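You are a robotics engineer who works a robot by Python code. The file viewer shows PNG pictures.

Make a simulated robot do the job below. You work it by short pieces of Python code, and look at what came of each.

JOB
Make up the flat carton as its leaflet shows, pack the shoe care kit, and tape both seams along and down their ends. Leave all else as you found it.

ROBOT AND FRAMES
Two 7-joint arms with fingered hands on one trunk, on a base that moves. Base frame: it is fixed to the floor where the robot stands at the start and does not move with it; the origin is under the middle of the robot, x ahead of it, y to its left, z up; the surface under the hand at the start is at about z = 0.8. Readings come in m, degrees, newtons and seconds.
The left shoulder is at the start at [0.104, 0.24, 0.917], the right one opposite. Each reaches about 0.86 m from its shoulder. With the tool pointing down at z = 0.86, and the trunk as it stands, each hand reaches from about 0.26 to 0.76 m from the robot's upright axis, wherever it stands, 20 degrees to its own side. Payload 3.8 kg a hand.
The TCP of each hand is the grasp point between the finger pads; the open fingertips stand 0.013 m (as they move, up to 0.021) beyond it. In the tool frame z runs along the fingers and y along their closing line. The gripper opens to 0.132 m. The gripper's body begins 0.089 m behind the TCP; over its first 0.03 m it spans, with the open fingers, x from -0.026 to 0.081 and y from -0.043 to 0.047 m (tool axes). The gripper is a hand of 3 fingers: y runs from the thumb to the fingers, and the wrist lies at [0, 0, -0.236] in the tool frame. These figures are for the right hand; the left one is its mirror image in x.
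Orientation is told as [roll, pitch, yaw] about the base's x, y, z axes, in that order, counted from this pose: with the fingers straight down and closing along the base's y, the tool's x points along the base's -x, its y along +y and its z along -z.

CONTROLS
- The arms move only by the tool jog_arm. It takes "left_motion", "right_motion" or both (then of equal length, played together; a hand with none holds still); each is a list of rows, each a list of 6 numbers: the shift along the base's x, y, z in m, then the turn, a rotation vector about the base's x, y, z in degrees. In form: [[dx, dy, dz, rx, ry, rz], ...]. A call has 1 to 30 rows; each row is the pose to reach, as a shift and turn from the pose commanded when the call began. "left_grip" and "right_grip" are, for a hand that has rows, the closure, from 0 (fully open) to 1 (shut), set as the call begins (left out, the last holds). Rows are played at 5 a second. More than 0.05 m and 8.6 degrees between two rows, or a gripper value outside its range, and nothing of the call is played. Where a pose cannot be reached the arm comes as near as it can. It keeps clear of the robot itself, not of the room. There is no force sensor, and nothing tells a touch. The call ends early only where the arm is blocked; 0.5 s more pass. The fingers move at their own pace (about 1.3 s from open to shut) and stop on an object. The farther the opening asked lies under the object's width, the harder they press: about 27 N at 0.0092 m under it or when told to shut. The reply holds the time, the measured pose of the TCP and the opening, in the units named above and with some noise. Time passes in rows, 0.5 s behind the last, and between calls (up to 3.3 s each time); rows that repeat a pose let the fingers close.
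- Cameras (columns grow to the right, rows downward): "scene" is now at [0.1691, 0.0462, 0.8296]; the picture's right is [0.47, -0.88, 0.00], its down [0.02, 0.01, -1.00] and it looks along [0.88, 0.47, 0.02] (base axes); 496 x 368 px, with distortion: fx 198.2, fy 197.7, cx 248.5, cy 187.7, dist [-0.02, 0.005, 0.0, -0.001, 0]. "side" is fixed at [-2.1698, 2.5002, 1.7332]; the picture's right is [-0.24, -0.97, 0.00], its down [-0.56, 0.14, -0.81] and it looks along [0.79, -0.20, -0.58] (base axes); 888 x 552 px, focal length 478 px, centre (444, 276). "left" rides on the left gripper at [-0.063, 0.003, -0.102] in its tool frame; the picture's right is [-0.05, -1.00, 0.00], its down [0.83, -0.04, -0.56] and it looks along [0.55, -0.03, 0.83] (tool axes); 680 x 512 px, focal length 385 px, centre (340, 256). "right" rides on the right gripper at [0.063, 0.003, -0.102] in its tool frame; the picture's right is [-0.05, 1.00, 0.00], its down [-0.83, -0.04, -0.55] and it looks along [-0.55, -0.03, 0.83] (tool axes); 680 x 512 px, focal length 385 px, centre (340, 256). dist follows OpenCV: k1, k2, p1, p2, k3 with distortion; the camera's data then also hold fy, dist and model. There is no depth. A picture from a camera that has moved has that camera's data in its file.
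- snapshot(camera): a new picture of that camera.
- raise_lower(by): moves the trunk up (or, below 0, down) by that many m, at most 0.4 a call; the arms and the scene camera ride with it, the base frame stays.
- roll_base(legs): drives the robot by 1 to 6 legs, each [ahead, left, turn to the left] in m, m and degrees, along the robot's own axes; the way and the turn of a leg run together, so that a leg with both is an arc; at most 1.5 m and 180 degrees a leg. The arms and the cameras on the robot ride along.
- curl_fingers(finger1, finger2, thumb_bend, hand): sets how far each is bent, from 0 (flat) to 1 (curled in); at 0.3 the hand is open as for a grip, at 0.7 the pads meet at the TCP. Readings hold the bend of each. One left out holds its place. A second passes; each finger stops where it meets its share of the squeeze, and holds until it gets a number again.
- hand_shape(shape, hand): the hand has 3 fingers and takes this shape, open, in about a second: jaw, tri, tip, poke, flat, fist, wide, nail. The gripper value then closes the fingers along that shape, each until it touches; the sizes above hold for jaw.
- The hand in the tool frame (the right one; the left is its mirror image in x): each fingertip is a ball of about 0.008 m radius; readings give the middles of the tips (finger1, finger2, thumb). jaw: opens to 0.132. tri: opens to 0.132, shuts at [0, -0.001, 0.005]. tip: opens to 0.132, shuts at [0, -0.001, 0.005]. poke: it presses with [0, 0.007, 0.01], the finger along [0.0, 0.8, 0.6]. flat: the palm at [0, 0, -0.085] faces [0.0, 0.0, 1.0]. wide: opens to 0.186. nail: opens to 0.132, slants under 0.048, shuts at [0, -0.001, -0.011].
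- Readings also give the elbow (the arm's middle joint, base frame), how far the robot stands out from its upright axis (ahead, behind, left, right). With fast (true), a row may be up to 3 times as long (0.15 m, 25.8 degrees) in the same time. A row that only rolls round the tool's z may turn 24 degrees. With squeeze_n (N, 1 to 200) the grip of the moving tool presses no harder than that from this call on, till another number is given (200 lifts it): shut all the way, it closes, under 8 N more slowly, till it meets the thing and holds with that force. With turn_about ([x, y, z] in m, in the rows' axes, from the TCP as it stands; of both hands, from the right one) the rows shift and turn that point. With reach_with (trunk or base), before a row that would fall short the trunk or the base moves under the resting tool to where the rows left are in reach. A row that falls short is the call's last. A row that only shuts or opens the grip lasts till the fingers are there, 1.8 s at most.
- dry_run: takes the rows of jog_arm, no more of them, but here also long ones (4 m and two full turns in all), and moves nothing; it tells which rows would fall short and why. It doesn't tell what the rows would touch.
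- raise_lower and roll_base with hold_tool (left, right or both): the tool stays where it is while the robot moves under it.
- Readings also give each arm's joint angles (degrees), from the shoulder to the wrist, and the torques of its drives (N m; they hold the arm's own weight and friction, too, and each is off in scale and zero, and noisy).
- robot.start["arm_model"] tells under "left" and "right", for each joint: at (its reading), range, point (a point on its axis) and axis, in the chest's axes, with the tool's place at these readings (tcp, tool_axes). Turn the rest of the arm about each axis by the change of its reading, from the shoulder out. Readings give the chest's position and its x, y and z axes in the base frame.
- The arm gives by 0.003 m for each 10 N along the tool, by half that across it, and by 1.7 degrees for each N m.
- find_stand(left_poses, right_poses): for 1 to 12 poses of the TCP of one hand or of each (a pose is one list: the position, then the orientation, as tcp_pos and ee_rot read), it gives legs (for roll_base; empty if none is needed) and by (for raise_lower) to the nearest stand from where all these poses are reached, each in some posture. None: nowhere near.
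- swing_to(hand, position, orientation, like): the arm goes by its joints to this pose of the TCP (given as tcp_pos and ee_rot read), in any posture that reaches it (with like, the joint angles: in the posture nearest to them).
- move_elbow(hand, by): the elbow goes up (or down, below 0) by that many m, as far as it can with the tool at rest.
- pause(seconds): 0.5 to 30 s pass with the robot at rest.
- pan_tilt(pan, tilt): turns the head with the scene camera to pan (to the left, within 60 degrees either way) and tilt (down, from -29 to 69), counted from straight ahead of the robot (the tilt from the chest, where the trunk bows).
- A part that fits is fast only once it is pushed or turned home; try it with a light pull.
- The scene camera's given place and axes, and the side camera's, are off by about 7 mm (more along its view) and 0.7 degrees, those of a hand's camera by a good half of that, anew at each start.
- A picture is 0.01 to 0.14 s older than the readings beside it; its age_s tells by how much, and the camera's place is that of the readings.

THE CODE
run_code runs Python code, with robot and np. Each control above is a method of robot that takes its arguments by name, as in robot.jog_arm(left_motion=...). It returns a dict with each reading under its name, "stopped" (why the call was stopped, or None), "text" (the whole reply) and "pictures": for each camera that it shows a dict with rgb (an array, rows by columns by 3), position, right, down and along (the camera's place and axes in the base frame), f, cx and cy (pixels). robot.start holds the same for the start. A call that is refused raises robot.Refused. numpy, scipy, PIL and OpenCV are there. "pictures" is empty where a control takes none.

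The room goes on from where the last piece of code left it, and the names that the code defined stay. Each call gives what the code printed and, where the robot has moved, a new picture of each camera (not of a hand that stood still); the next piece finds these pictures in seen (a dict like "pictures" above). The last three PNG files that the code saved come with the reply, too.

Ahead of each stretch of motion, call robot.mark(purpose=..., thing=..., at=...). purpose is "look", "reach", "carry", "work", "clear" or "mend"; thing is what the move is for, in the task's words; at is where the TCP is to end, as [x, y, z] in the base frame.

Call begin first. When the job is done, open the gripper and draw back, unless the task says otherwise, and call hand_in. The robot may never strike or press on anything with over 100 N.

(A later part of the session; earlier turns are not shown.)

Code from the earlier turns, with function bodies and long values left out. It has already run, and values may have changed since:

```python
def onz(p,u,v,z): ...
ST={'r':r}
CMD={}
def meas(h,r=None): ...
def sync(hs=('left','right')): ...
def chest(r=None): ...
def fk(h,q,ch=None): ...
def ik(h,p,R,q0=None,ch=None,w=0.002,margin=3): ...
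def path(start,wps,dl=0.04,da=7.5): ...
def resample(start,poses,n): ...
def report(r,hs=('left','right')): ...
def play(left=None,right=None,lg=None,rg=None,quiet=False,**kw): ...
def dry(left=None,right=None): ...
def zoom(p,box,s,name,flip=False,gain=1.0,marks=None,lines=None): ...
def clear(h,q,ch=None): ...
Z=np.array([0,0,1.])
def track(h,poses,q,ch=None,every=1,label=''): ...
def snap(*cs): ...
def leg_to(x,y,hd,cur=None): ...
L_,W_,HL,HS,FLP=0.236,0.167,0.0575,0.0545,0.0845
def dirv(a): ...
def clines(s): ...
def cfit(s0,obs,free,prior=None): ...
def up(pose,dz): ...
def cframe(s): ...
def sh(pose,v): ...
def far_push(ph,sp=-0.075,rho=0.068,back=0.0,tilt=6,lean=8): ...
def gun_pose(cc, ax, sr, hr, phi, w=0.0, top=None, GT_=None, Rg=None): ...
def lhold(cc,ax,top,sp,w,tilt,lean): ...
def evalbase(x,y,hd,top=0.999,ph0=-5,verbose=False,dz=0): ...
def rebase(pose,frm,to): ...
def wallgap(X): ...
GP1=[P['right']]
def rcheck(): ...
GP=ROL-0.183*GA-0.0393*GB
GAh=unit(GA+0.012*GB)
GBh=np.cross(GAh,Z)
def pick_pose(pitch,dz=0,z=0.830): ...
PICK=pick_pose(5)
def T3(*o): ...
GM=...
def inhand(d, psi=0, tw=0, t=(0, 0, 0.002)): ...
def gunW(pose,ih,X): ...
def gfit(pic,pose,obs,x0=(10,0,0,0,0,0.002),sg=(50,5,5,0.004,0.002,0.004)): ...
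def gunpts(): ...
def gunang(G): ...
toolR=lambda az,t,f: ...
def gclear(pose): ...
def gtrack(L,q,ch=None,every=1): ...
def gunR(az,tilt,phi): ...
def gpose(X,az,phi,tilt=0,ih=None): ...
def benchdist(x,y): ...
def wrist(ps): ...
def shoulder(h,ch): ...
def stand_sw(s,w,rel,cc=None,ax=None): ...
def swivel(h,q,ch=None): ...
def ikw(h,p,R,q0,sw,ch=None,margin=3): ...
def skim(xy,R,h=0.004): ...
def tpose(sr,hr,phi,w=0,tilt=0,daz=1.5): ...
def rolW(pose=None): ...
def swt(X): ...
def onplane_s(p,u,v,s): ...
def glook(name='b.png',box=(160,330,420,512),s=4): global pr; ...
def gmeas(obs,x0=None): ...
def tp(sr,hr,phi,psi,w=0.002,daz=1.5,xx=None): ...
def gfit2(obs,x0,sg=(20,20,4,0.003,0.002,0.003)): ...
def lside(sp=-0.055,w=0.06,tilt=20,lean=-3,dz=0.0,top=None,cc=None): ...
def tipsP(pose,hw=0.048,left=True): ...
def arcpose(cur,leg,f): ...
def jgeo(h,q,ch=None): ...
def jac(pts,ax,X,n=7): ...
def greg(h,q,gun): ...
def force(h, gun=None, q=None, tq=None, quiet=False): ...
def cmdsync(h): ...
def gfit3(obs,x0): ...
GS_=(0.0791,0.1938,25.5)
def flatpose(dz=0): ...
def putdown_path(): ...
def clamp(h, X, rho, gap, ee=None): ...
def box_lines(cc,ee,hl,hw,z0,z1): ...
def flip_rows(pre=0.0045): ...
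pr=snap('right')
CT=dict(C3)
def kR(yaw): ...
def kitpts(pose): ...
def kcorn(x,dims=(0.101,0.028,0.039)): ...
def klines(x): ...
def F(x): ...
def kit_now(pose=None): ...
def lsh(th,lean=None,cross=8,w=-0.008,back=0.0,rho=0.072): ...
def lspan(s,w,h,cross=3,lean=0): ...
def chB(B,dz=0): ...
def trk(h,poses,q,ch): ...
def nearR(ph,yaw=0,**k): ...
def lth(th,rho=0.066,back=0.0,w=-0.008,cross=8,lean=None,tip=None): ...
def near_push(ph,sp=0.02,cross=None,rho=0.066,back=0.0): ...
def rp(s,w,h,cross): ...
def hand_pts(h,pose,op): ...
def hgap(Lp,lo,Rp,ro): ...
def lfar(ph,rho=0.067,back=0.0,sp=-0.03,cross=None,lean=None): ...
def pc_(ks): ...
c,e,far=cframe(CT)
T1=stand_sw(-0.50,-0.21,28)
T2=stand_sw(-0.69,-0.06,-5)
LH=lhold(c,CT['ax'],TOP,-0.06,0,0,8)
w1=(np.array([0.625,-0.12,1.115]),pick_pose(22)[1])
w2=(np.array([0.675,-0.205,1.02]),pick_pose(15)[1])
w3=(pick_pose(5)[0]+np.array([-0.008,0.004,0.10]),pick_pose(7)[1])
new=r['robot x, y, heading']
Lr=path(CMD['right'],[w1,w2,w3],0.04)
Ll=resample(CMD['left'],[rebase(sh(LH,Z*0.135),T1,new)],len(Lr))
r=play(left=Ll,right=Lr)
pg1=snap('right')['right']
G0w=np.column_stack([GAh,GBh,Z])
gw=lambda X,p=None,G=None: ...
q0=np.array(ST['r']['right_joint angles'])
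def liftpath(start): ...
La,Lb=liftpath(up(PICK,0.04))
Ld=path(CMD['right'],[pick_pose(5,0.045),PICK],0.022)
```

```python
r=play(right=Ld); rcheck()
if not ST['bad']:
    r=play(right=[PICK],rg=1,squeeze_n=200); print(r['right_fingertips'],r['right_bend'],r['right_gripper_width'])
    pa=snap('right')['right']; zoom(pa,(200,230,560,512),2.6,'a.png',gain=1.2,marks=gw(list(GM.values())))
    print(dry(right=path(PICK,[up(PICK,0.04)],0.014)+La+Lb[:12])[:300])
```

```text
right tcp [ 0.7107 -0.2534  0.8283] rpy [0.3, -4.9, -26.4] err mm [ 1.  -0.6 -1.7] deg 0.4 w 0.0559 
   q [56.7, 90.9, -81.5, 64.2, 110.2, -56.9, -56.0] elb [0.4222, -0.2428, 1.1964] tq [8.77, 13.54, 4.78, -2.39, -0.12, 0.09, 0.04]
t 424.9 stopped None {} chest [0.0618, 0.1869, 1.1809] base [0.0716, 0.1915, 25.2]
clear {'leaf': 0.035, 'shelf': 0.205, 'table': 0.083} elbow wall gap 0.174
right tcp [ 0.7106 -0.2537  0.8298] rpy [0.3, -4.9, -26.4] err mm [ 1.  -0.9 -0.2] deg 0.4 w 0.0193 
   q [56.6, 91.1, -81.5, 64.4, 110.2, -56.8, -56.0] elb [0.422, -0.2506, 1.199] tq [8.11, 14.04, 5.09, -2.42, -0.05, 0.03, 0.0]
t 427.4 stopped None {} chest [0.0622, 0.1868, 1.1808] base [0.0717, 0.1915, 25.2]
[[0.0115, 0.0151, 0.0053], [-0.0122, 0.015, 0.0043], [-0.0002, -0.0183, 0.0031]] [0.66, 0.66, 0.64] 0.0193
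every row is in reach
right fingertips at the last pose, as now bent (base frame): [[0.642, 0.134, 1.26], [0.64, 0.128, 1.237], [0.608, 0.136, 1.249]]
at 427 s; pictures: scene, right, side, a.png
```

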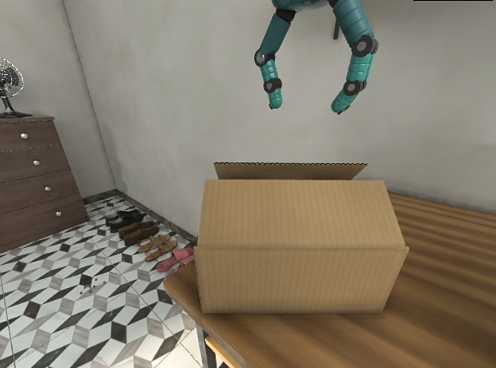

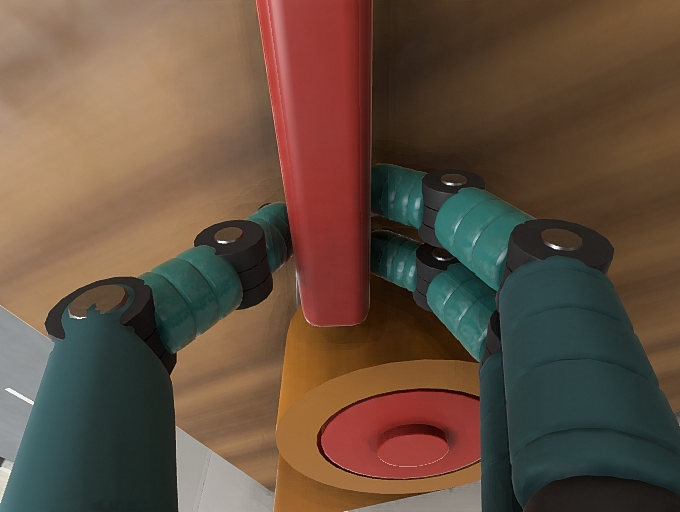

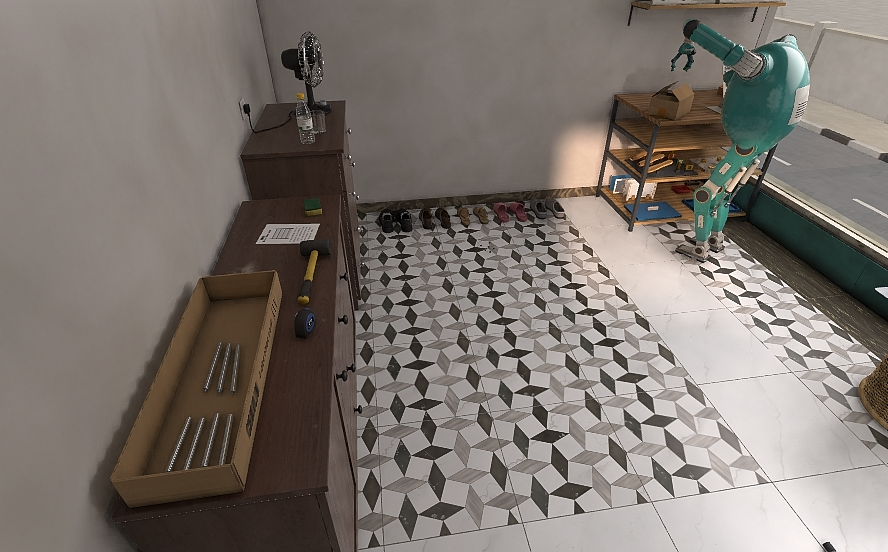

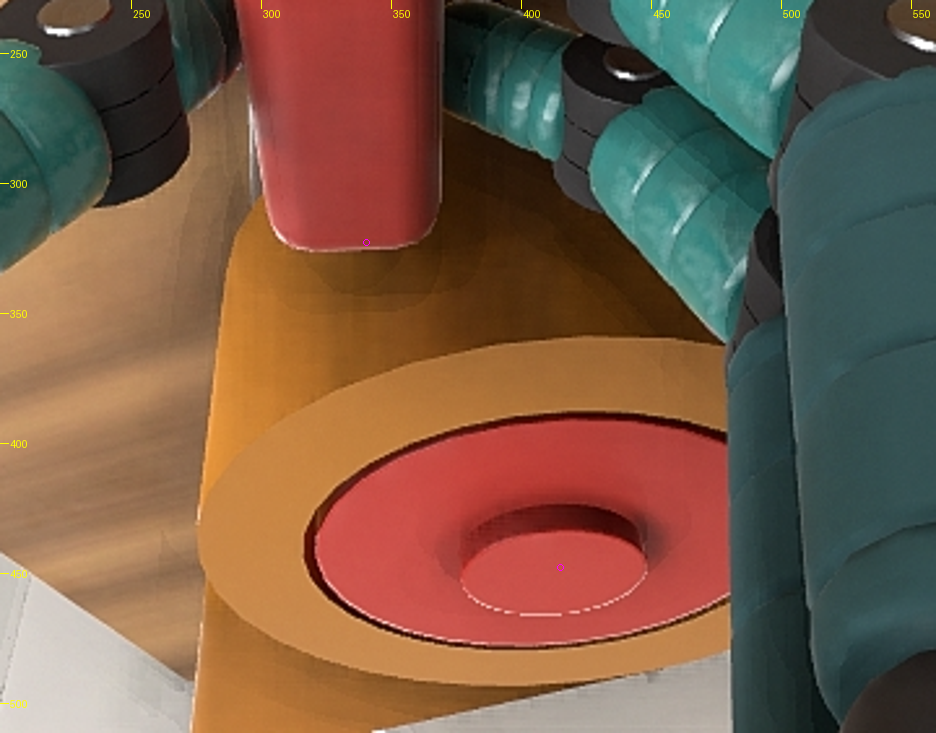

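```python
robot.mark(purpose='carry',thing='tape gun',at=[float(v) for v in Lb[-1][0]])
HASGUN=True
L=path(CMD['right'],[up(PICK,0.012),up(PICK,0.04)],0.014)+La+Lb[:2]
r=play(right=L); rcheck(); print(r['right_fingertips'])
glook(box=(200,280,500,512),s=3.4)
```

```text
right tcp [ 0.6736 -0.0999  1.0346] rpy [3.9, 39.3, -72.8] err mm [-1.4  0.1  1.3] deg 0.3 w 0.0192 
   q [66.7, 99.0, -70.5, 64.8, 147.0, -86.8, -12.7] elb [0.405, -0.2537, 1.247] tq [9.36, 11.58, 7.63, -2.28, 1.11, -0.15, -0.11]
t 430.9 stopped None {} chest [0.063, 0.1873, 1.1785] base [0.0716, 0.1915, 25.2]
clear {'leaf': 0.12, 'shelf': 0.079, 'table': 0.264} elbow wall gap 0.161
[[0.0115, 0.0151, 0.0053], [-0.0123, 0.0153, 0.0053], [0.0003, -0.0168, 0.003]]
roller (old hold) [ 0.5846 -0.1659 -0.044 ] tips [[0.0115, 0.0151, 0.0053], [-0.0123, 0.0153, 0.0053], [0.0003, -0.0168, 0.003]] w 0.0192
at 431 s; pictures: scene, right, side, b.png
```

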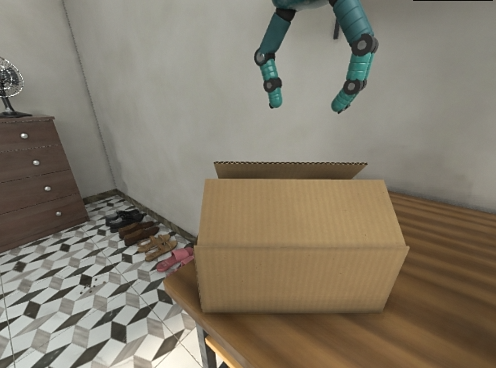

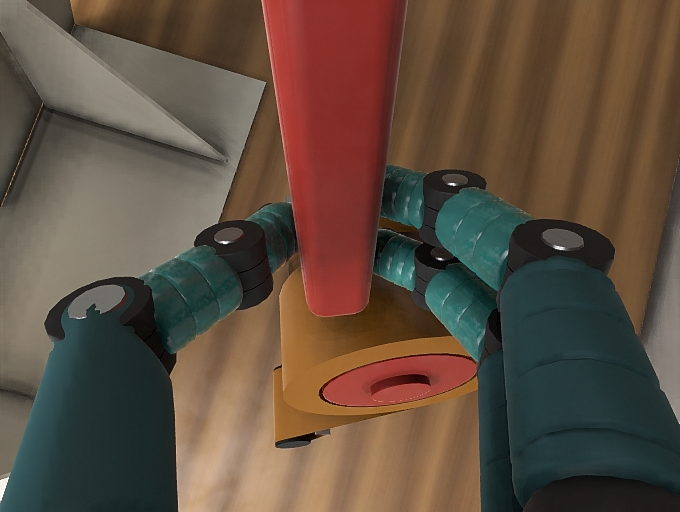

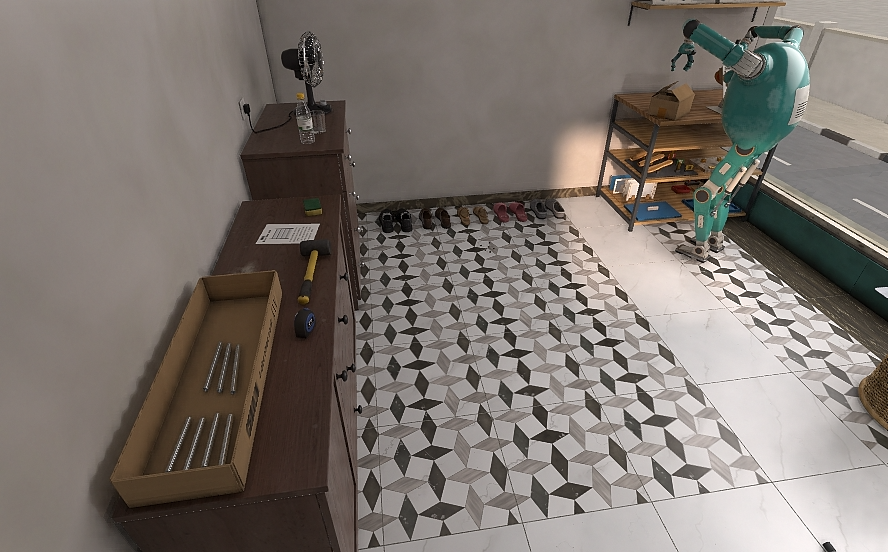

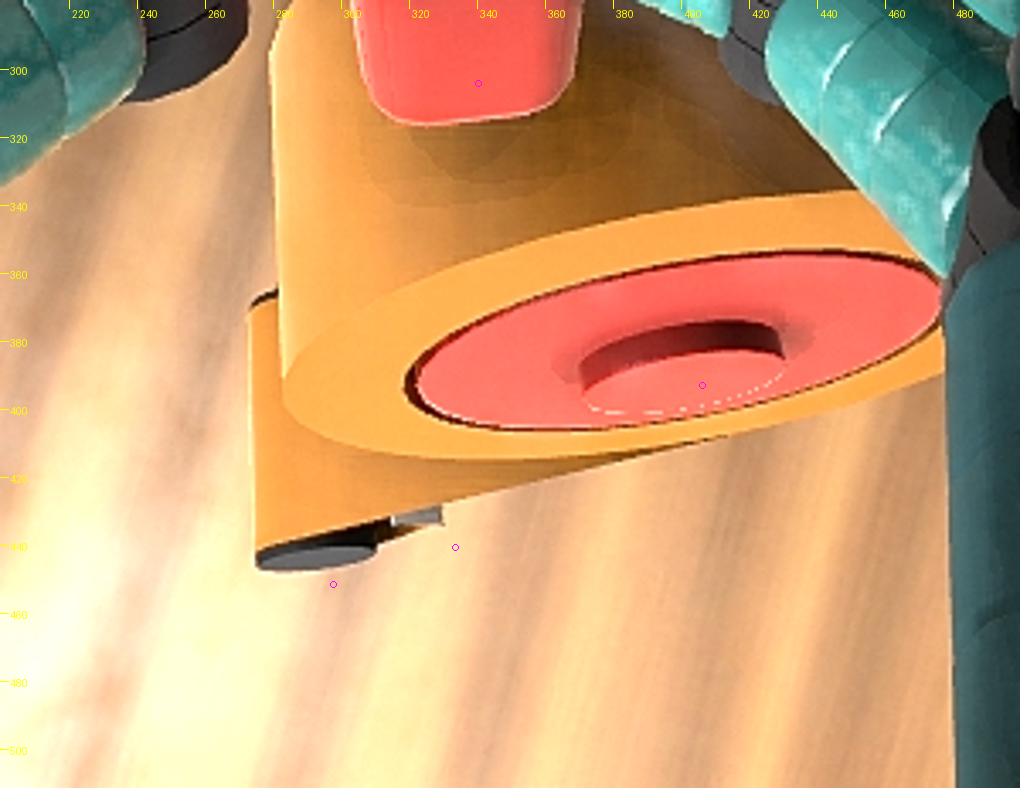

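```python
x=gfit2([(pr,'hub',(400,391.5)),(pr,'rol',(292.3,443)),(pr,'hf',(337,315)),(pr,'bld',(329,433.5))],[17,0,4.6,0,-0.001,0.004]); XN=x.copy(); IH=inhand(x[0],x[1],x[2],x[3:])
Wb=[((0.65,-0.01,1.09),toolR(94,20,0)),((0.64,0.07,1.17),toolR(86,8,0)),((0.625,0.13,1.24),toolR(82,0,0)),((0.61,0.16,1.29),toolR(80,0,0))]
Lb=path(CMD['right'],Wb,0.04,7)
qq=gtrack(Lb,ST['r']['right_joint angles'],every=2)
print(dry(right=Lb))
cur=ST['r']['robot x, y, heading']; leg=leg_to(*T1); print(leg)
for f in np.linspace(0,1,7):
    B=arcpose(cur,leg,f); pz=rebase(Lb[-1],cur,B); print(np.round(B,2),round(benchdist(*B[:2]),3),gclear(pz),clear('right',qq,chB(B)),swt(rolW(pz)),swt(rebase(CMD['left'],cur,B)[0]))
```

```text
[20.3395  1.061   6.6463 -0.0031 -0.0024  0.0036] res [ 0.6  0.5  0.5  0.4 -0.1 -0.3 -0.9 -0.7] roller [ 0.5796 -0.1692 -0.0482] [110.7  30.3  -1.5]
0 [ 0.667 -0.07   1.052] [ 66. 104. -70.  74. 152. -79.  -6.] 0.0 0.0 {'leaf': 0.122, 'shelf': 0.072, 'table': 0.279} elb [ 0.39 -0.27  1.26] {'z': np.float64(0.054), 'leaf': 0.124, 'shelf': 0.2, 'win': np.float64(0.242)}
2 [ 0.65 -0.01  1.09] [ 67. 111. -69.  92. 159. -62.   6.] 0.0 0.0 {'leaf': 0.106, 'shelf': 0.076, 'table': 0.307} elb [ 0.35 -0.28  1.29] {'z': np.float64(0.085), 'leaf': 0.101, 'shelf': 0.165, 'win': np.float64(0.326)}
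4 [0.643 0.043 1.143] [ 87. 113. -82. 101. 161. -53.  16.] 0.0 0.0 {'leaf': 0.122, 'shelf': 0.076, 'table': 0.35} elb [ 0.34 -0.28  1.29] {'z': np.float64(0.134), 'leaf': 0.086, 'shelf': 0.122, 'win': np.float64(0.409)}
6 [0.635 0.09  1.193] [ 96. 114. -84. 108. 161. -44.  26.] 0.0 0.0 {'leaf': 0.145, 'shelf': 0.086, 'table': 0.387} elb [ 0.34 -0.28  1.29] {'z': np.float64(0.184), 'leaf': 0.076, 'shelf': 0.099, 'win': np.float64(0.481)}
8 [0.625 0.13  1.24 ] [ 99. 113. -80. 113. 158. -36.  37.] 0.0 0.0 {'leaf': 0.174, 'shelf': 0.098, 'table': 0.389} elb [ 0.34 -0.28  1.29] {'z': np.float64(0.233), 'leaf': 0.067, 'shelf': 0.101, 'win': np.float64(0.534)}
10 [0.61 0.16 1.29] [104. 110. -74. 114. 144. -37.  58.] 0.0 0.0 {'leaf': 0.217, 'shelf': 0.102, 'table': 0.393} elb [ 0.36 -0.27  1.3 ] {'z': np.float64(0.283), 'leaf': 0.087, 'shelf': 0.108, 'win': np.float64(0.56)}
every row is in reach
right fingertips at the last pose, as now bent (base frame): [[0.627, 0.164, 1.3], [0.625, 0.157, 1.277], [0.595, 0.167, 1.289]]
[-0.026003516390998255, 0.523098126776688, -55.5]
[ 0.07  0.19 25.2 ] 0.274 {'z': np.float64(0.283), 'leaf': 0.087, 'shelf': 0.108, 'win': np.float64(0.56)} {'leaf': 0.217, 'shelf': 0.102, 'table': 0.393} [ 0.2121 -0.0562  0.1813] [0.0059 0.0093 0.148 ]
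[ 0.04  0.27 15.95] 0.316 {'z': np.float64(0.283), 'leaf': 0.079, 'shelf': 0.143, 'win': np.float64(0.539)} {'leaf': 0.212, 'shelf': 0.162, 'table': 0.459} [ 0.189  -0.0945  0.1813] [-0.004   0.0033  0.148 ]
[0.02 0.36 6.7 ] 0.344 {'z': np.float64(0.283), 'leaf': 0.096, 'shelf': 0.183, 'win': np.float64(0.526)} {'leaf': 0.221, 'shelf': 0.223, 'table': 0.478} [ 0.1601 -0.1286  0.1813] [-0.0147 -0.0011  0.148 ]
[ 0.01  0.44 -2.55] 0.359 {'z': np.float64(0.283), 'leaf': 0.108, 'shelf': 0.225, 'win': np.float64(0.522)} {'leaf': 0.243, 'shelf': 0.282, 'table': 0.478} [ 0.1261 -0.1577  0.1813] [-0.026  -0.0037  0.148 ]
[  0.01   0.53 -11.8 ] 0.359 {'z': np.float64(0.283), 'leaf': 0.138, 'shelf': 0.268, 'win': np.float64(0.527)} {'leaf': 0.275, 'shelf': 0.338, 'table': 0.478} [ 0.0878 -0.1808  0.1813] [-0.0375 -0.0044  0.148 ]
[  0.04   0.61 -21.05] 0.351 {'z': np.float64(0.283), 'leaf': 0.168, 'shelf': 0.311, 'win': np.float64(0.541)} {'leaf': 0.312, 'shelf': 0.389, 'table': 0.478} [ 0.0463 -0.1976  0.1813] [-0.049  -0.0033  0.148 ]
[  0.07   0.7  -30.3 ] 0.349 {'z': np.float64(0.283), 'leaf': 0.204, 'shelf': 0.353, 'win': np.float64(0.564)} {'leaf': 0.354, 'shelf': 0.435, 'table': 1.0} [ 0.0027 -0.2074  0.1813] [-0.0602 -0.0004  0.148 ]
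at 431 s; pictures: scene, side
```

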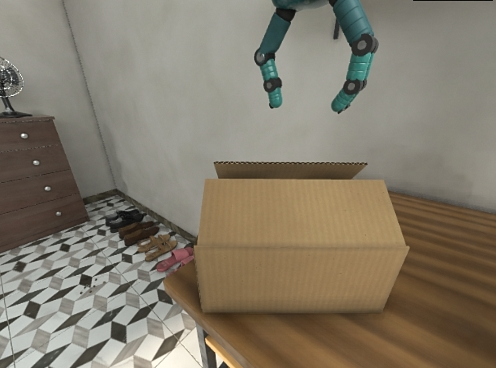

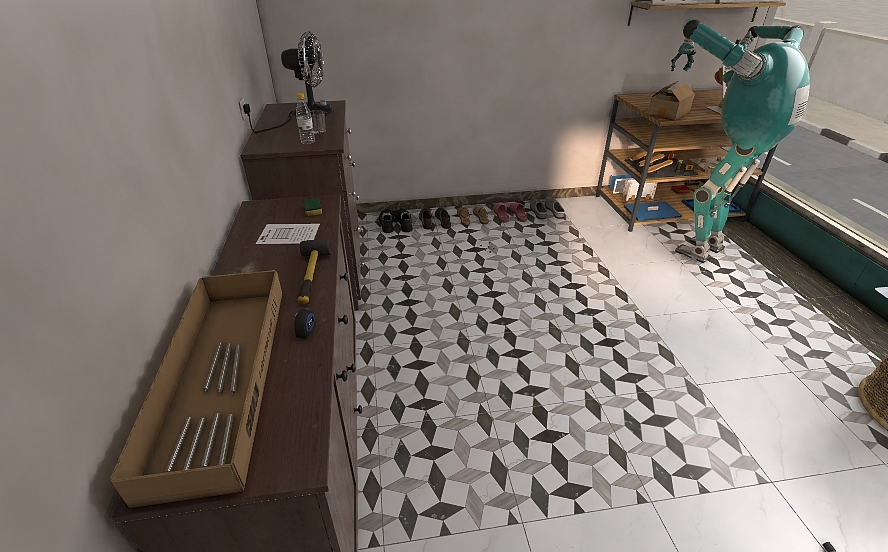

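```python
r=play(right=Lb); rcheck()
if not ST['bad']:
    cur=ST['r']['robot x, y, heading']; pe=rebase(meas('right'),cur,T1)[0]
    robot.mark(purpose='carry',thing='tape gun',at=[float(v) for v in pe])
    r=robot.roll_base(legs=[leg_to(*T1)]); ST['r']=r; sync(); report(r)
    P=snap('scene','left'); s=dict(CT); s.update(lt=-88,rt=-88,nt=-53,ft=-41)
    zoom(P['left'],(0,0,680,512),1.4,'a.png',lines=clines(s),gain=1.5)
    zoom(P['scene'],(130,100,400,330),3.8,'s.png',lines=clines(s),gain=1.2)
    glook(box=(200,280,500,512),s=3.4)
```

```text
right tcp [0.6104 0.1598 1.2899] rpy [3.0, 69.5, -103.9] err mm [ 0.4 -0.2 -0.1] deg 0.2 w 0.0192 
   q [75.7, 109.5, -45.2, 113.0, 144.1, -37.1, 59.1] elb [0.3592, -0.2707, 1.2971] tq [7.93, 6.38, 8.48, -3.83, 0.33, 1.69, -0.05]
t 434.2 stopped None {} chest [0.0631, 0.1875, 1.1785] base [0.0716, 0.1915, 25.2]
clear {'leaf': 0.216, 'shelf': 0.102, 'table': 0.387} elbow wall gap 0.141
left tcp [0.4783 0.4342 1.0653] rpy [-0.2, 7.9, 122.0] err mm [0. 0. 0.] deg 0.0 w 0.0681 
   q [118.4, 35.8, -89.3, 84.1, -71.2, 77.1, 132.4] elb [0.4829, 0.7575, 1.3245] tq [21.66, 3.44, 8.47, -2.51, -0.09, -0.13, 0.06]
right tcp [0.349  0.2367 1.2886] rpy [3.0, 69.4, -158.9] err mm [0. 0. 0.] deg 0.0 w 0.0192 
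   q [75.6, 109.7, -45.2, 113.1, 144.3, -37.0, 58.8] elb [-0.1511, 0.1972, 1.3011] tq [8.46, 6.61, 8.54, -3.79, 0.49, 1.56, -0.13]
t 439.4 stopped None {} chest [0.0582, 0.7009, 1.1793] base [0.0705, 0.6948, -29.8]
roller (old hold) [ 0.0002 -0.2059  0.1799] tips [[0.0115, 0.0151, 0.0053], [-0.0123, 0.0153, 0.0041], [0.0004, -0.0182, 0.003]] w 0.0192
at 439 s; pictures: scene, right, left, side, a.png, s.png, b.png
```

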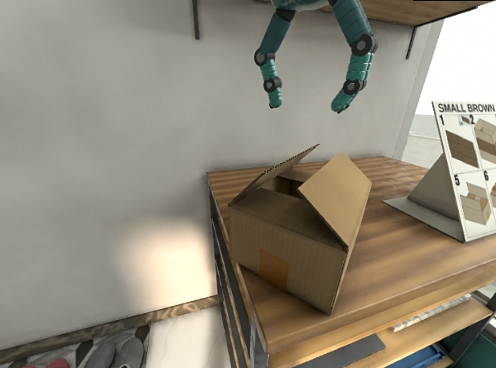

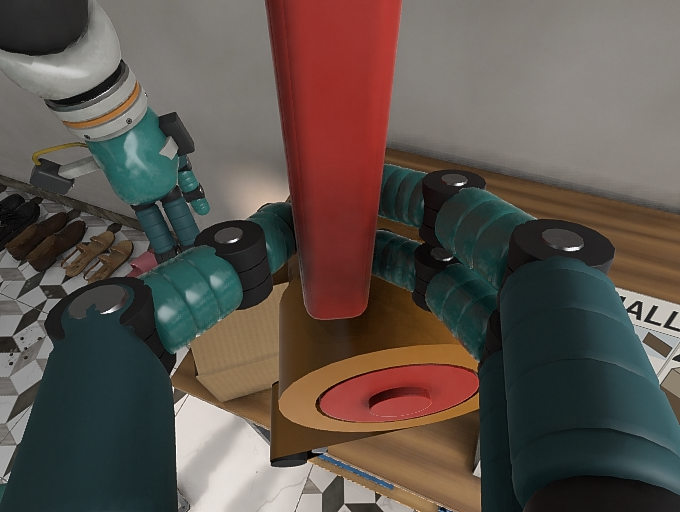

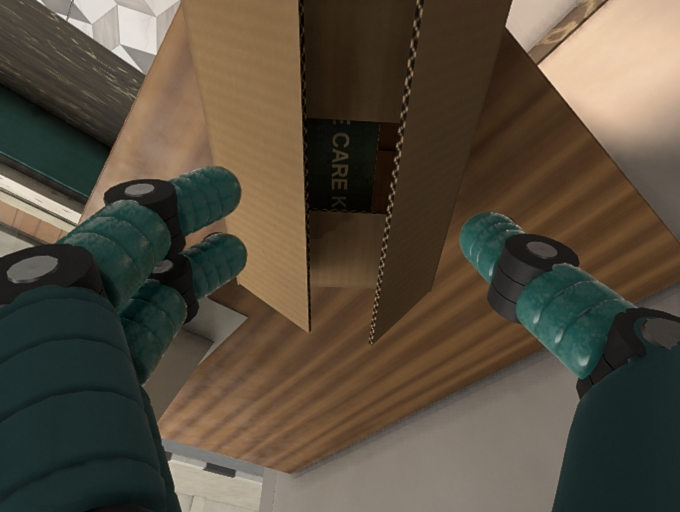

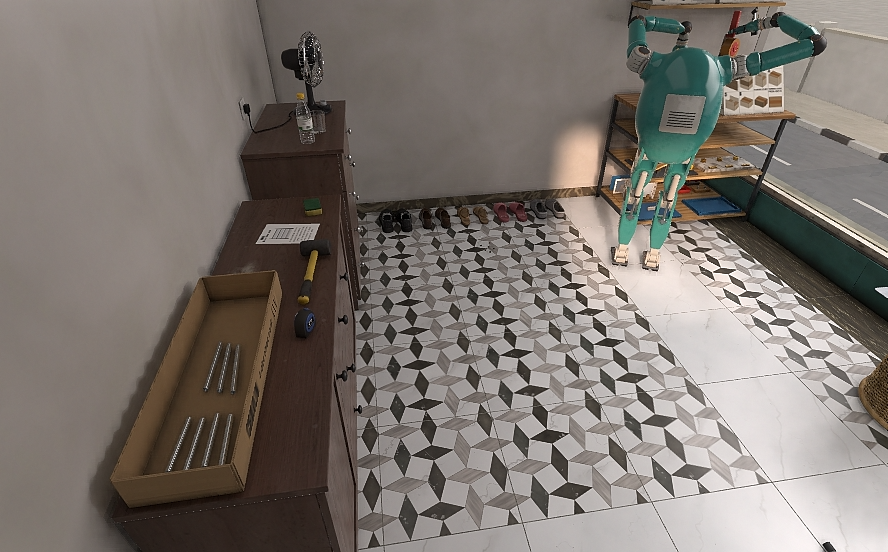

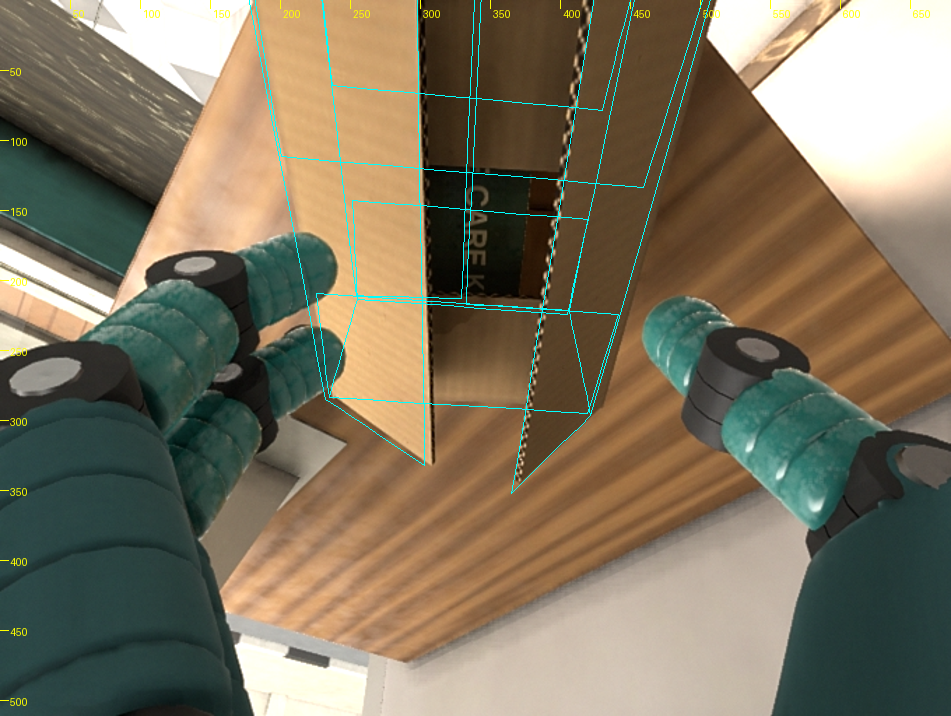

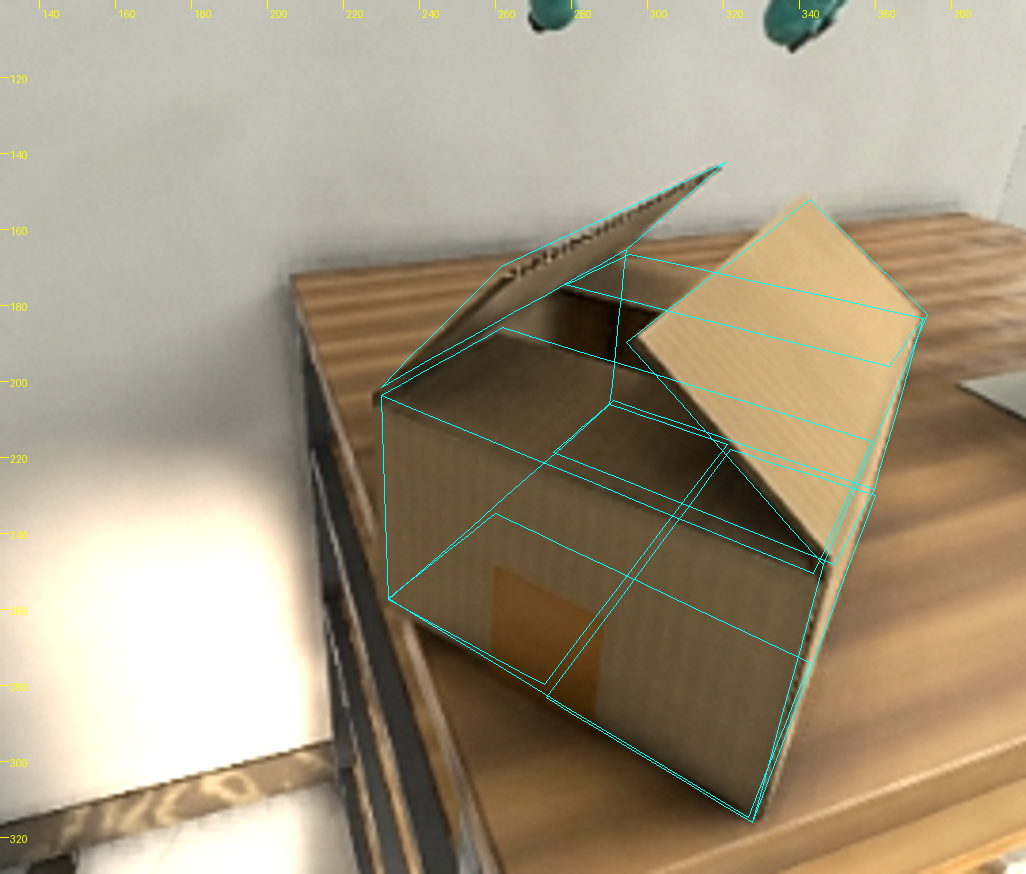

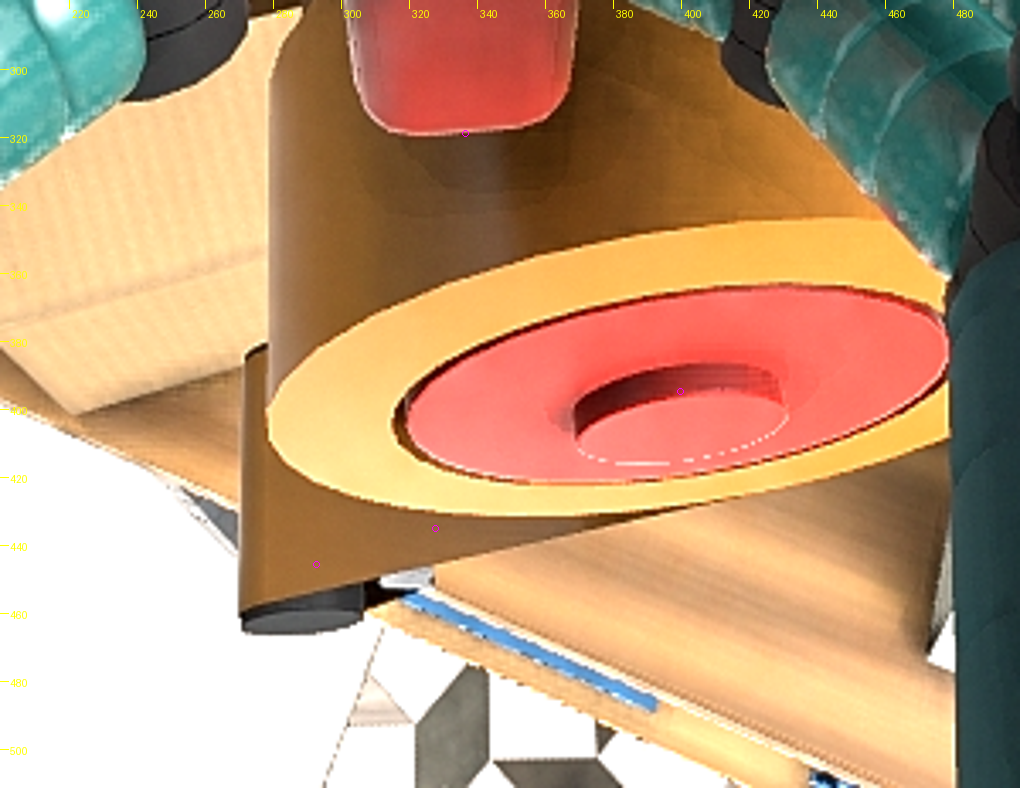

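```python
x=gfit2([(pr,'hub',(400,405.5)),(pr,'rol',(288.5,462)),(pr,'hf',(336,318)),(pr,'bld',(327,452.5))],XN,sg=(20,20,4,0.002,0.002,0.002)); XN=x.copy(); IH=inhand(x[0],x[1],x[2],x[3:])
S_=P['scene']; Lc=P['left']; k=lambda u,v:(130+u/3.8-0.5,100+v/3.8-0.5)
FLP0=FLP; FLP=0.087
obs=[(S_,'nte0',k(640,336)),(S_,'nte1',k(803,198)),(S_,'fte1',k(503,274)),(S_,'fte0',k(720,168)),(S_,'nth0',k(829,556)),(S_,'nth1',k(925,316)),(S_,'fth1',k(375,395)),(S_,'nbh0',k(754,820)),(S_,'fbh1',k(390,603)),
(Lc,'nte1',(309.5,331)),(Lc,'fte0',(371.5,345)),(Lc,'fth0',(431,290))]
C4=cfit(s,obs,['x','y','ax','al','nt','ft'],prior={'al':(91,2)})
print(cframe(C4),c)
for nm,uv in dict(n0=(301,2),n1=(310,330),f0=(421,2),f1=(372,344)).items():
    z=0.915+0.087*np.cos(np.radians(C4['nt'] if nm[0]=='n' else C4['ft'])); print(nm,swt(onz(Lc,*uv,z)))
for dz in (0,-0.083):
    ch1=chB(ST['r']['robot x, y, heading'],dz); ch2=chB(T2,dz); print('trunk',dz)
    st=(CMD['right'][0]+Z*dz,CMD['right'][1])
    A=path(st,[tp(0.10,0.10,2,0,-0.06),tp(0.112,0.005,4,0),tp(-0.103,0.005,11,0)],0.05,8)
    qq=gtrack(A,ST['r']['right_joint angles'],ch1,every=4)
    ql=track('left',path(CMD['left'],[LH,lside(sp=-0.06,w=0.064,lean=-3,dz=-0.007)],0.05,15),ST['r']['left_joint angles'],ch1,every=20,label='L')[-1]
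    for sw in (swivel('right',qq,ch1),-45,-25):
        q_=ikw('right',*A[-1],qq,sw,ch1)[0]; print(' sw',round(sw),np.round(q_),fk('right',q_,ch1)[2][3].round(2))
        for f in np.linspace(0.2,1,5):
            ch=chB(arcpose(ST['r']['robot x, y, heading'],leg_to(*T2),f),dz); q_,e1,e2=ik('right',*A[-1],q_,ch); print('    ',np.round(q_),round(e1,1))
        B=path(A[-1],[tp(-0.124,0.0095,42,3),tp(-0.131,-0.008,100,5),tp(-0.131,-0.068,101,5)],0.05,12)
        print('    wall',trk('right',B,q_,ch2))
    print(trk('left',[lside(sp=-0.06,w=0.064,lean=-3,dz=-0.007)],ql,ch2))
```

```text
[16.3608  1.2629  4.7795 -0.002  -0.0018  0.0044] res [ 0.1  0.2  1.   0.5 -0.   0.1 -1.1 -0.6] roller [-0.0025 -0.2162  0.1816] [23.   4.2 -0.6]
{'x': 0.3727, 'y': 0.4379, 'z': 0.8575, 'ax': -56.6, 'al': 90.5, 'nt': -51.2, 'ft': -42.9, 'lt': -88, 'rt': -88, 'nb': -90, 'fb': -90, 'lb': -90, 'rb': -90, 'ax0': -58.3} res [2.7 1.9 0.2 1.2 2.5 2.9 1.3 1.3 3.6 4.  3.5 1.2]
(array([0.51  , 0.3841, 0.8575]), array([ 0.5491, -0.8358,  0.    ]), array([ 0.8358,  0.5491, -0.    ])) [0.5101 0.3798 0.8575]
n0 [-0.1093 -0.018   0.053 ]
n1 [ 0.1075 -0.0122  0.053 ]
f0 [-0.1136  0.0292  0.0623]
f1 [0.1097 0.0363 0.0623]
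trunk 0
0 [0.393 0.236 1.269] [ 77. 100. -47. 109. 139. -36.  58.] 0.0 0.0 {'leaf': 0.308, 'shelf': 0.391, 'table': 0.455} elb [-0.11  0.17  1.28] {'z': np.float64(0.261), 'leaf': 0.17, 'shelf': 0.314, 'win': np.float64(0.569)}
4 [0.543 0.244 1.178] [ 76.  69. -52.  84. 133. -36.  41.] 0.0 0.0 {'leaf': 0.16, 'shelf': 0.261, 'table': 0.358} elb [0.05 0.16 1.19] {'z': np.float64(0.17), 'leaf': 0.108, 'shelf': 0.192, 'win': np.float64(0.593)}
8 [0.531 0.343 1.115] [ 84.  72. -74. 106. 120.  -9.  55.] 0.0 0.0 {'leaf': 0.215, 'shelf': 0.306, 'table': 0.296} elb [0.04 0.16 1.22] {'z': np.float64(0.107), 'leaf': 0.198, 'shelf': 0.241, 'win': np.float64(0.686)}
11 [0.456 0.466 1.116] [ 122.   70. -120.  135.  152.   29.   34.] 0.0 0.0 {'leaf': 0.354, 'shelf': 0.388, 'table': 0.296} elb [0.07 0.2  1.34] {'z': np.float64(0.107), 'leaf': 0.311, 'shelf': 0.321, 'win': np.float64(0.797)}
L 0 [115.  35. -92.  86. -75.  73. 134.] 0.0 0.0 {'leaf': 0.341, 'shelf': 0.262, 'table': 0.272} elb [0.49 0.75 1.3 ]
L 9 [ 92.  35. -80.  64. -67.  79.  15.] 0.0 0.0 {'leaf': 0.368, 'shelf': 0.204, 'table': 0.171} elb [0.52 0.78 1.18]
 sw -124 [ 122.   70. -120.  135.  152.   29.   34.] [0.07 0.2  1.34]
     [ 111.   69. -106.  123.  141.   14.   39.] 0.0
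     [ 121.   59. -120.  111.   88.   20.   97.] 0.0
     [ 125.   49. -129.   97.   71.   33.  119.] 0.0
     [ 124.   39. -132.   81.   63.   44.  131.] 0.0
     [ 120.   29. -134.   63.   57.   56.  142.] 0.0
    wall ({'err': 0, 'leaf': 0.394, 'shelf': 0.422, 'jm': 18}, array([  71.0043,   32.112 , -118.0458,   88.3749,   71.338 ,   59.0252,  -22.3792]))
 sw -45 [ 112.   73. -107.  135.  161.   26.   20.] [0.06 0.18 1.31]
     [105.  70. -99. 123. 156.  12.  22.] 0.0
     [ 96.  64. -87. 111. 155.  -3.  19.] 0.0
     [ 91.  56. -79.  97. 156. -17.  13.] 0.0
     [ 90.  47. -75.  82. 158. -30.   7.] 0.0
     [ 92.  37. -73.  63. 160. -45.   2.] 0.0
    wall ({'err': 0, 'leaf': 0.394, 'shelf': 0.422, 'jm': 9}, array([  17.4269,   17.732 ,  -35.459 ,   87.6573,  127.543 ,  -45.7694, -121.251 ]))
 sw -25 [ 111.   73. -107.  135.  161.   25.   20.] [0.05 0.18 1.3 ]
     [105.  70. -99. 123. 156.  12.  22.] 0.0
     [ 96.  64. -87. 111. 155.  -3.  19.] 0.0
     [ 91.  56. -79.  97. 157. -17.  13.] 0.0
     [ 90.  47. -75.  82. 158. -30.   7.] 0.0
     [ 92.  37. -73.  63. 160. -45.   2.] 0.0
    wall ({'err': 0, 'leaf': 0.394, 'shelf': 0.422, 'jm': 9}, array([  17.4564,   17.7759,  -35.5194,   87.659 ,  127.6326,  -45.7234, -121.3001]))
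({'err': 0, 'leaf': 0.368, 'shelf': 0.204, 'jm': 38}, array([ 89.3551,  41.7077, -79.1317,  44.7246, -65.1623,  77.4519,  21.5792]))
trunk -0.083
0 [0.393 0.236 1.206] [ 80.  99. -47. 107. 137. -39.  61.] 0.0 0.0 {'leaf': 0.27, 'shelf': 0.401, 'table': 0.393} elb [-0.1   0.17  1.2 ] {'z': np.float64(0.199), 'leaf': 0.145, 'shelf': 0.326, 'win': np.float64(0.569)}
4 [0.543 0.244 1.178] [ 86.  69. -51.  80. 131. -43.  49.] 0.0 0.0 {'leaf': 0.16, 'shelf': 0.261, 'table': 0.358} elb [0.06 0.16 1.15] {'z': np.float64(0.17), 'leaf': 0.108, 'shelf': 0.192, 'win': np.float64(0.593)}
8 [0.531 0.343 1.115] [ 88.  74. -66. 105. 113. -20.  68.] 0.0 0.0 {'leaf': 0.215, 'shelf': 0.306, 'table': 0.296} elb [0.04 0.16 1.16] {'z': np.float64(0.107), 'leaf': 0.198, 'shelf': 0.241, 'win': np.float64(0.686)}
11 [0.456 0.466 1.116] [ 80.  71. -51. 133.  54. -34. 128.] 0.0 0.0 {'leaf': 0.354, 'shelf': 0.388, 'table': 0.296} elb [0.04 0.16 1.13] {'z': np.float64(0.107), 'leaf': 0.311, 'shelf': 0.321, 'win': np.float64(0.797)}
L 0 [121.  36. -87.  81. -69.  81. 131.] 0.0 0.0 {'leaf': 0.341, 'shelf': 0.265, 'table': 0.272} elb [0.48 0.76 1.26]
L 9 [ 98.  37. -76.  65. -65.  87.  18.] 0.0 0.0 {'leaf': 0.368, 'shelf': 0.204, 'table': 0.171} elb [0.52 0.78 1.14]
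 sw -86 [ 80.  71. -51. 133.  54. -34. 128.] [0.04 0.16 1.13]
     [ 84.  68. -57. 122.  73. -25. 106.] 0.0
     [ 80.  59. -50. 109.  96. -30.  75.] 0.0
     [ 79.  49. -44.  95. 108. -39.  55.] 0.0
     [ 81.  39. -41.  80. 116. -49.  40.] 0.0
     [ 86.  29. -39.  61. 121. -60.  27.] 0.0
    wall ({'err': 0, 'leaf': 0.394, 'shelf': 0.422, 'jm': 25}, array([ 17.3832,  19.2177, -31.7348, 103.5869, 113.364 , -41.1668, -99.6644]))
 sw -45 [ 57.  40. -15. 132.  59. -68. 101.] [0.11 0.22 0.96]
     [ 59.  37. -16. 121.  68. -63.  87.] 0.0
     [ 63.  34. -17. 108.  77. -62.  73.] 0.0
     [ 67.  29. -17.  95.  85. -64.  59.] 0.0
     [ 73.  23. -16.  79.  92. -68.  45.] 0.0
     [ 81.  18. -15.  61.  97. -73.  32.] 0.0
    wall ({'err': 0, 'leaf': 0.394, 'shelf': 0.422, 'jm': 26}, array([ 13.4326,  11.2821, -24.0718, 103.3473, 103.5764, -50.3098, -95.4363]))
 sw -25 [ 54.  23.  -5. 132.  55. -84.  90.] [0.15 0.28 0.91]
     [ 56.  21.  -4. 120.  62. -79.  79.] 0.0
     [ 60.  19.  -4. 108.  68. -77.  68.] 0.0
     [ 65.  17.  -4.  95.  75. -77.  56.] 0.0
     [ 71.  14.  -4.  79.  80. -78.  45.] 0.0
     [ 80.  11.  -3.  61.  85. -80.  32.] 0.0
    wall ({'err': 0, 'leaf': 0.394, 'shelf': 0.422, 'jm': 26}, array([ 11.0091,   4.7148, -18.3332, 103.1917,  97.1883, -57.7468, -93.7708]))
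({'err': 0, 'leaf': 0.368, 'shelf': 0.204, 'jm': 30}, array([ 95.8515,  44.2059, -76.7376,  45.3758, -64.8752,  85.0386,  24.5192]))
at 439 s; pictures: none, as the robot has not moved
```

```python
CT=dict(C4); CT['ax']=-56.9; CT['al']=90.0; c=np.array([0.5108,0.3838,0.8575]); e=dirv(CT['ax']); far=np.cross(Z,e)
cur=ST['r']['robot x, y, heading']; T2=stand_sw(-0.69,-0.06,-5); ch1=chest(); ch2=chB(T2)
q0=np.array(ST['r']['right_joint angles']); print(swivel('right',q0))
A=path(CMD['right'],[tp(0.10,0.10,2,0,-0.06),tp(0.112,0.005,4,0),tp(-0.103,0.005,11,0)],0.05,8)
for sw in (-70,-55,-40):
    q_=q0.copy()
    for s_ in np.linspace(swivel('right',q0),sw,6)[1:]: q_=ikw('right',*CMD['right'],q_,s_)[0]
    print('sw',sw,np.round(q_),fk('right',q_)[2][3].round(2))
    q_=gtrack(A,q_,ch1,every=4)
    for f in np.linspace(0.2,1,5):
        ch=chB(arcpose(cur,leg_to(*T2),f)); q_,e1,e2=ik('right',*A[-1],q_,ch)
    print('  at T2',np.round(q_),round(e1,1))
    B=path(A[-1],[tp(-0.124,0.0095,42,3),tp(-0.131,-0.008,100,5),tp(-0.131,-0.068,101,5)],0.05,12)
    gtrack(B,q_,ch2,every=4)
```

```text
-92.3034443581519
sw -70 [ 155.  110. -127.  114.  141.  -37.   58.] [-0.15  0.2   1.3 ]
0 [0.394 0.237 1.269] [ 143.  101. -123.  109.  159.  -30.   39.] 0.0 0.0 {'leaf': 0.307, 'shelf': 0.39, 'table': 0.455} elb [-0.11  0.19  1.33] {'z': np.float64(0.261), 'leaf': 0.17, 'shelf': 0.313, 'win': np.float64(0.57)}
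4 [0.548 0.249 1.178] [ 92.  72. -77.  83. 161. -31.  22.] 0.0 0.0 {'leaf': 0.159, 'shelf': 0.255, 'table': 0.358} elb [0.05 0.16 1.25] {'z': np.float64(0.17), 'leaf': 0.116, 'shelf': 0.188, 'win': np.float64(0.599)}
8 [0.532 0.348 1.115] [ 91.  72. -84. 105. 158.  -7.  20.] 0.0 0.0 {'leaf': 0.216, 'shelf': 0.304, 'table': 0.296} elb [0.05 0.16 1.24] {'z': np.float64(0.107), 'leaf': 0.204, 'shelf': 0.24, 'win': np.float64(0.692)}
11 [0.454 0.468 1.116] [ 112.   73. -107.  135.  161.   24.   20.] 0.0 0.0 {'leaf': 0.354, 'shelf': 0.39, 'table': 0.296} elb [0.05 0.18 1.31] {'z': np.float64(0.107), 'leaf': 0.314, 'shelf': 0.324, 'win': np.float64(0.8)}
  at T2 [ 92.  37. -73.  63. 160. -45.   2.] 0.0
0 [0.431 0.501 1.109] [ 87.  44. -71.  82. 155. -32.  -4.] 0.0 0.0 {'leaf': 0.395, 'shelf': 0.424, 'table': 0.285} elb [-0.07  0.47  1.17] {'z': np.float64(0.103), 'leaf': 0.335, 'shelf': 0.364, 'win': np.float64(0.82)}
4 [0.362 0.602 1.021] [ 54.  45. -59. 112. 127.  -9. -44.] 0.0 0.0 {'leaf': 0.495, 'shelf': 0.553, 'table': 1.0} elb [-0.16  0.51  1.03] {'z': np.float64(0.102), 'leaf': 0.371, 'shelf': 0.426, 'win': np.float64(0.859)}
8 [0.327 0.653 0.881] [  18.   21.  -37.   95.  126.  -41. -115.] 0.0 0.0 {'leaf': 0.517, 'shelf': 0.682, 'table': 1.0} elb [-0.17  0.69  0.88] {'z': np.float64(0.045), 'leaf': 0.393, 'shelf': 0.523, 'win': np.float64(0.881)}
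9 [0.327 0.653 0.85 ] [  17.   18.  -35.   88.  128.  -46. -121.] 0.0 0.0 {'leaf': 0.515, 'shelf': 0.703, 'table': 1.0} elb [-0.16  0.7   0.87] {'z': np.float64(0.012), 'leaf': 0.393, 'shelf': 0.546, 'win': np.float64(0.881)}
sw -55 [ 156.  110. -128.  114.  141.  -37.   58.] [-0.15  0.2   1.3 ]
0 [0.394 0.237 1.269] [ 144.  101. -124.  109.  159.  -30.   39.] 0.0 0.0 {'leaf': 0.307, 'shelf': 0.39, 'table': 0.455} elb [-0.11  0.19  1.33] {'z': np.float64(0.261), 'leaf': 0.17, 'shelf': 0.313, 'win': np.float64(0.57)}
4 [0.548 0.249 1.178] [ 92.  72. -77.  83. 161. -31.  22.] 0.0 0.0 {'leaf': 0.159, 'shelf': 0.255, 'table': 0.358} elb [0.05 0.16 1.25] {'z': np.float64(0.17), 'leaf': 0.116, 'shelf': 0.188, 'win': np.float64(0.599)}
8 [0.532 0.348 1.115] [ 91.  72. -84. 105. 158.  -7.  20.] 0.0 0.0 {'leaf': 0.216, 'shelf': 0.304, 'table': 0.296} elb [0.05 0.16 1.24] {'z': np.float64(0.107), 'leaf': 0.204, 'shelf': 0.24, 'win': np.float64(0.692)}
11 [0.454 0.468 1.116] [ 112.   73. -107.  135.  161.   24.   20.] 0.0 0.0 {'leaf': 0.354, 'shelf': 0.39, 'table': 0.296} elb [0.05 0.18 1.31] {'z': np.float64(0.107), 'leaf': 0.314, 'shelf': 0.324, 'win': np.float64(0.8)}
  at T2 [ 92.  37. -73.  63. 160. -45.   2.] 0.0
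0 [0.431 0.501 1.109] [ 87.  44. -71.  82. 155. -32.  -4.] 0.0 0.0 {'leaf': 0.395, 'shelf': 0.424, 'table': 0.285} elb [-0.07  0.47  1.17] {'z': np.float64(0.103), 'leaf': 0.335, 'shelf': 0.364, 'win': np.float64(0.82)}
4 [0.362 0.602 1.021] [ 54.  45. -59. 112. 127.  -9. -44.] 0.0 0.0 {'leaf': 0.495, 'shelf': 0.553, 'table': 1.0} elb [-0.16  0.51  1.03] {'z': np.float64(0.102), 'leaf': 0.371, 'shelf': 0.426, 'win': np.float64(0.859)}
8 [0.327 0.653 0.881] [  18.   21.  -37.   95.  126.  -41. -115.] 0.0 0.0 {'leaf': 0.517, 'shelf': 0.682, 'table': 1.0} elb [-0.17  0.69  0.88] {'z': np.float64(0.045), 'leaf': 0.393, 'shelf': 0.523, 'win': np.float64(0.881)}
9 [0.327 0.653 0.85 ] [  17.   18.  -35.   88.  128.  -46. -121.] 0.0 0.0 {'leaf': 0.515, 'shelf': 0.703, 'table': 1.0} elb [-0.16  0.7   0.87] {'z': np.float64(0.012), 'leaf': 0.393, 'shelf': 0.546, 'win': np.float64(0.881)}
sw -40 [ 158.  110. -129.  114.  141.  -36.   58.] [-0.15  0.2   1.3 ]
0 [0.394 0.237 1.269] [ 144.  101. -125.  109.  159.  -30.   39.] 0.0 0.0 {'leaf': 0.307, 'shelf': 0.39, 'table': 0.455} elb [-0.11  0.19  1.33] {'z': np.float64(0.261), 'leaf': 0.17, 'shelf': 0.313, 'win': np.float64(0.57)}
4 [0.548 0.249 1.178] [ 92.  72. -77.  83. 161. -31.  22.] 0.0 0.0 {'leaf': 0.159, 'shelf': 0.255, 'table': 0.358} elb [0.05 0.16 1.25] {'z': np.float64(0.17), 'leaf': 0.116, 'shelf': 0.188, 'win': np.float64(0.599)}
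8 [0.532 0.348 1.115] [ 91.  72. -84. 105. 158.  -7.  20.] 0.0 0.0 {'leaf': 0.216, 'shelf': 0.304, 'table': 0.296} elb [0.05 0.16 1.24] {'z': np.float64(0.107), 'leaf': 0.204, 'shelf': 0.24, 'win': np.float64(0.692)}
11 [0.454 0.468 1.116] [ 112.   73. -107.  135.  161.   24.   20.] 0.0 0.0 {'leaf': 0.354, 'shelf': 0.39, 'table': 0.296} elb [0.05 0.18 1.31] {'z': np.float64(0.107), 'leaf': 0.314, 'shelf': 0.324, 'win': np.float64(0.8)}
  at T2 [ 92.  37. -73.  63. 160. -45.   2.] 0.0
0 [0.431 0.501 1.109] [ 87.  44. -71.  82. 155. -32.  -4.] 0.0 0.0 {'leaf': 0.395, 'shelf': 0.424, 'table': 0.285} elb [-0.07  0.47  1.17] {'z': np.float64(0.103), 'leaf': 0.335, 'shelf': 0.364, 'win': np.float64(0.82)}
4 [0.362 0.602 1.021] [ 54.  45. -59. 112. 127.  -9. -44.] 0.0 0.0 {'leaf': 0.495, 'shelf': 0.553, 'table': 1.0} elb [-0.16  0.51  1.03] {'z': np.float64(0.102), 'leaf': 0.371, 'shelf': 0.426, 'win': np.float64(0.859)}
8 [0.327 0.653 0.881] [  18.   21.  -37.   95.  126.  -41. -115.] 0.0 0.0 {'leaf': 0.517, 'shelf': 0.682, 'table': 1.0} elb [-0.17  0.69  0.88] {'z': np.float64(0.045), 'leaf': 0.393, 'shelf': 0.523, 'win': np.float64(0.881)}
9 [0.327 0.653 0.85 ] [  17.   18.  -35.   88.  128.  -46. -121.] 0.0 0.0 {'leaf': 0.515, 'shelf': 0.703, 'table': 1.0} elb [-0.16  0.7   0.87] {'z': np.float64(0.012), 'leaf': 0.393, 'shelf': 0.546, 'win': np.float64(0.881)}
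at 439 s; pictures: none, as the robot has not moved
```

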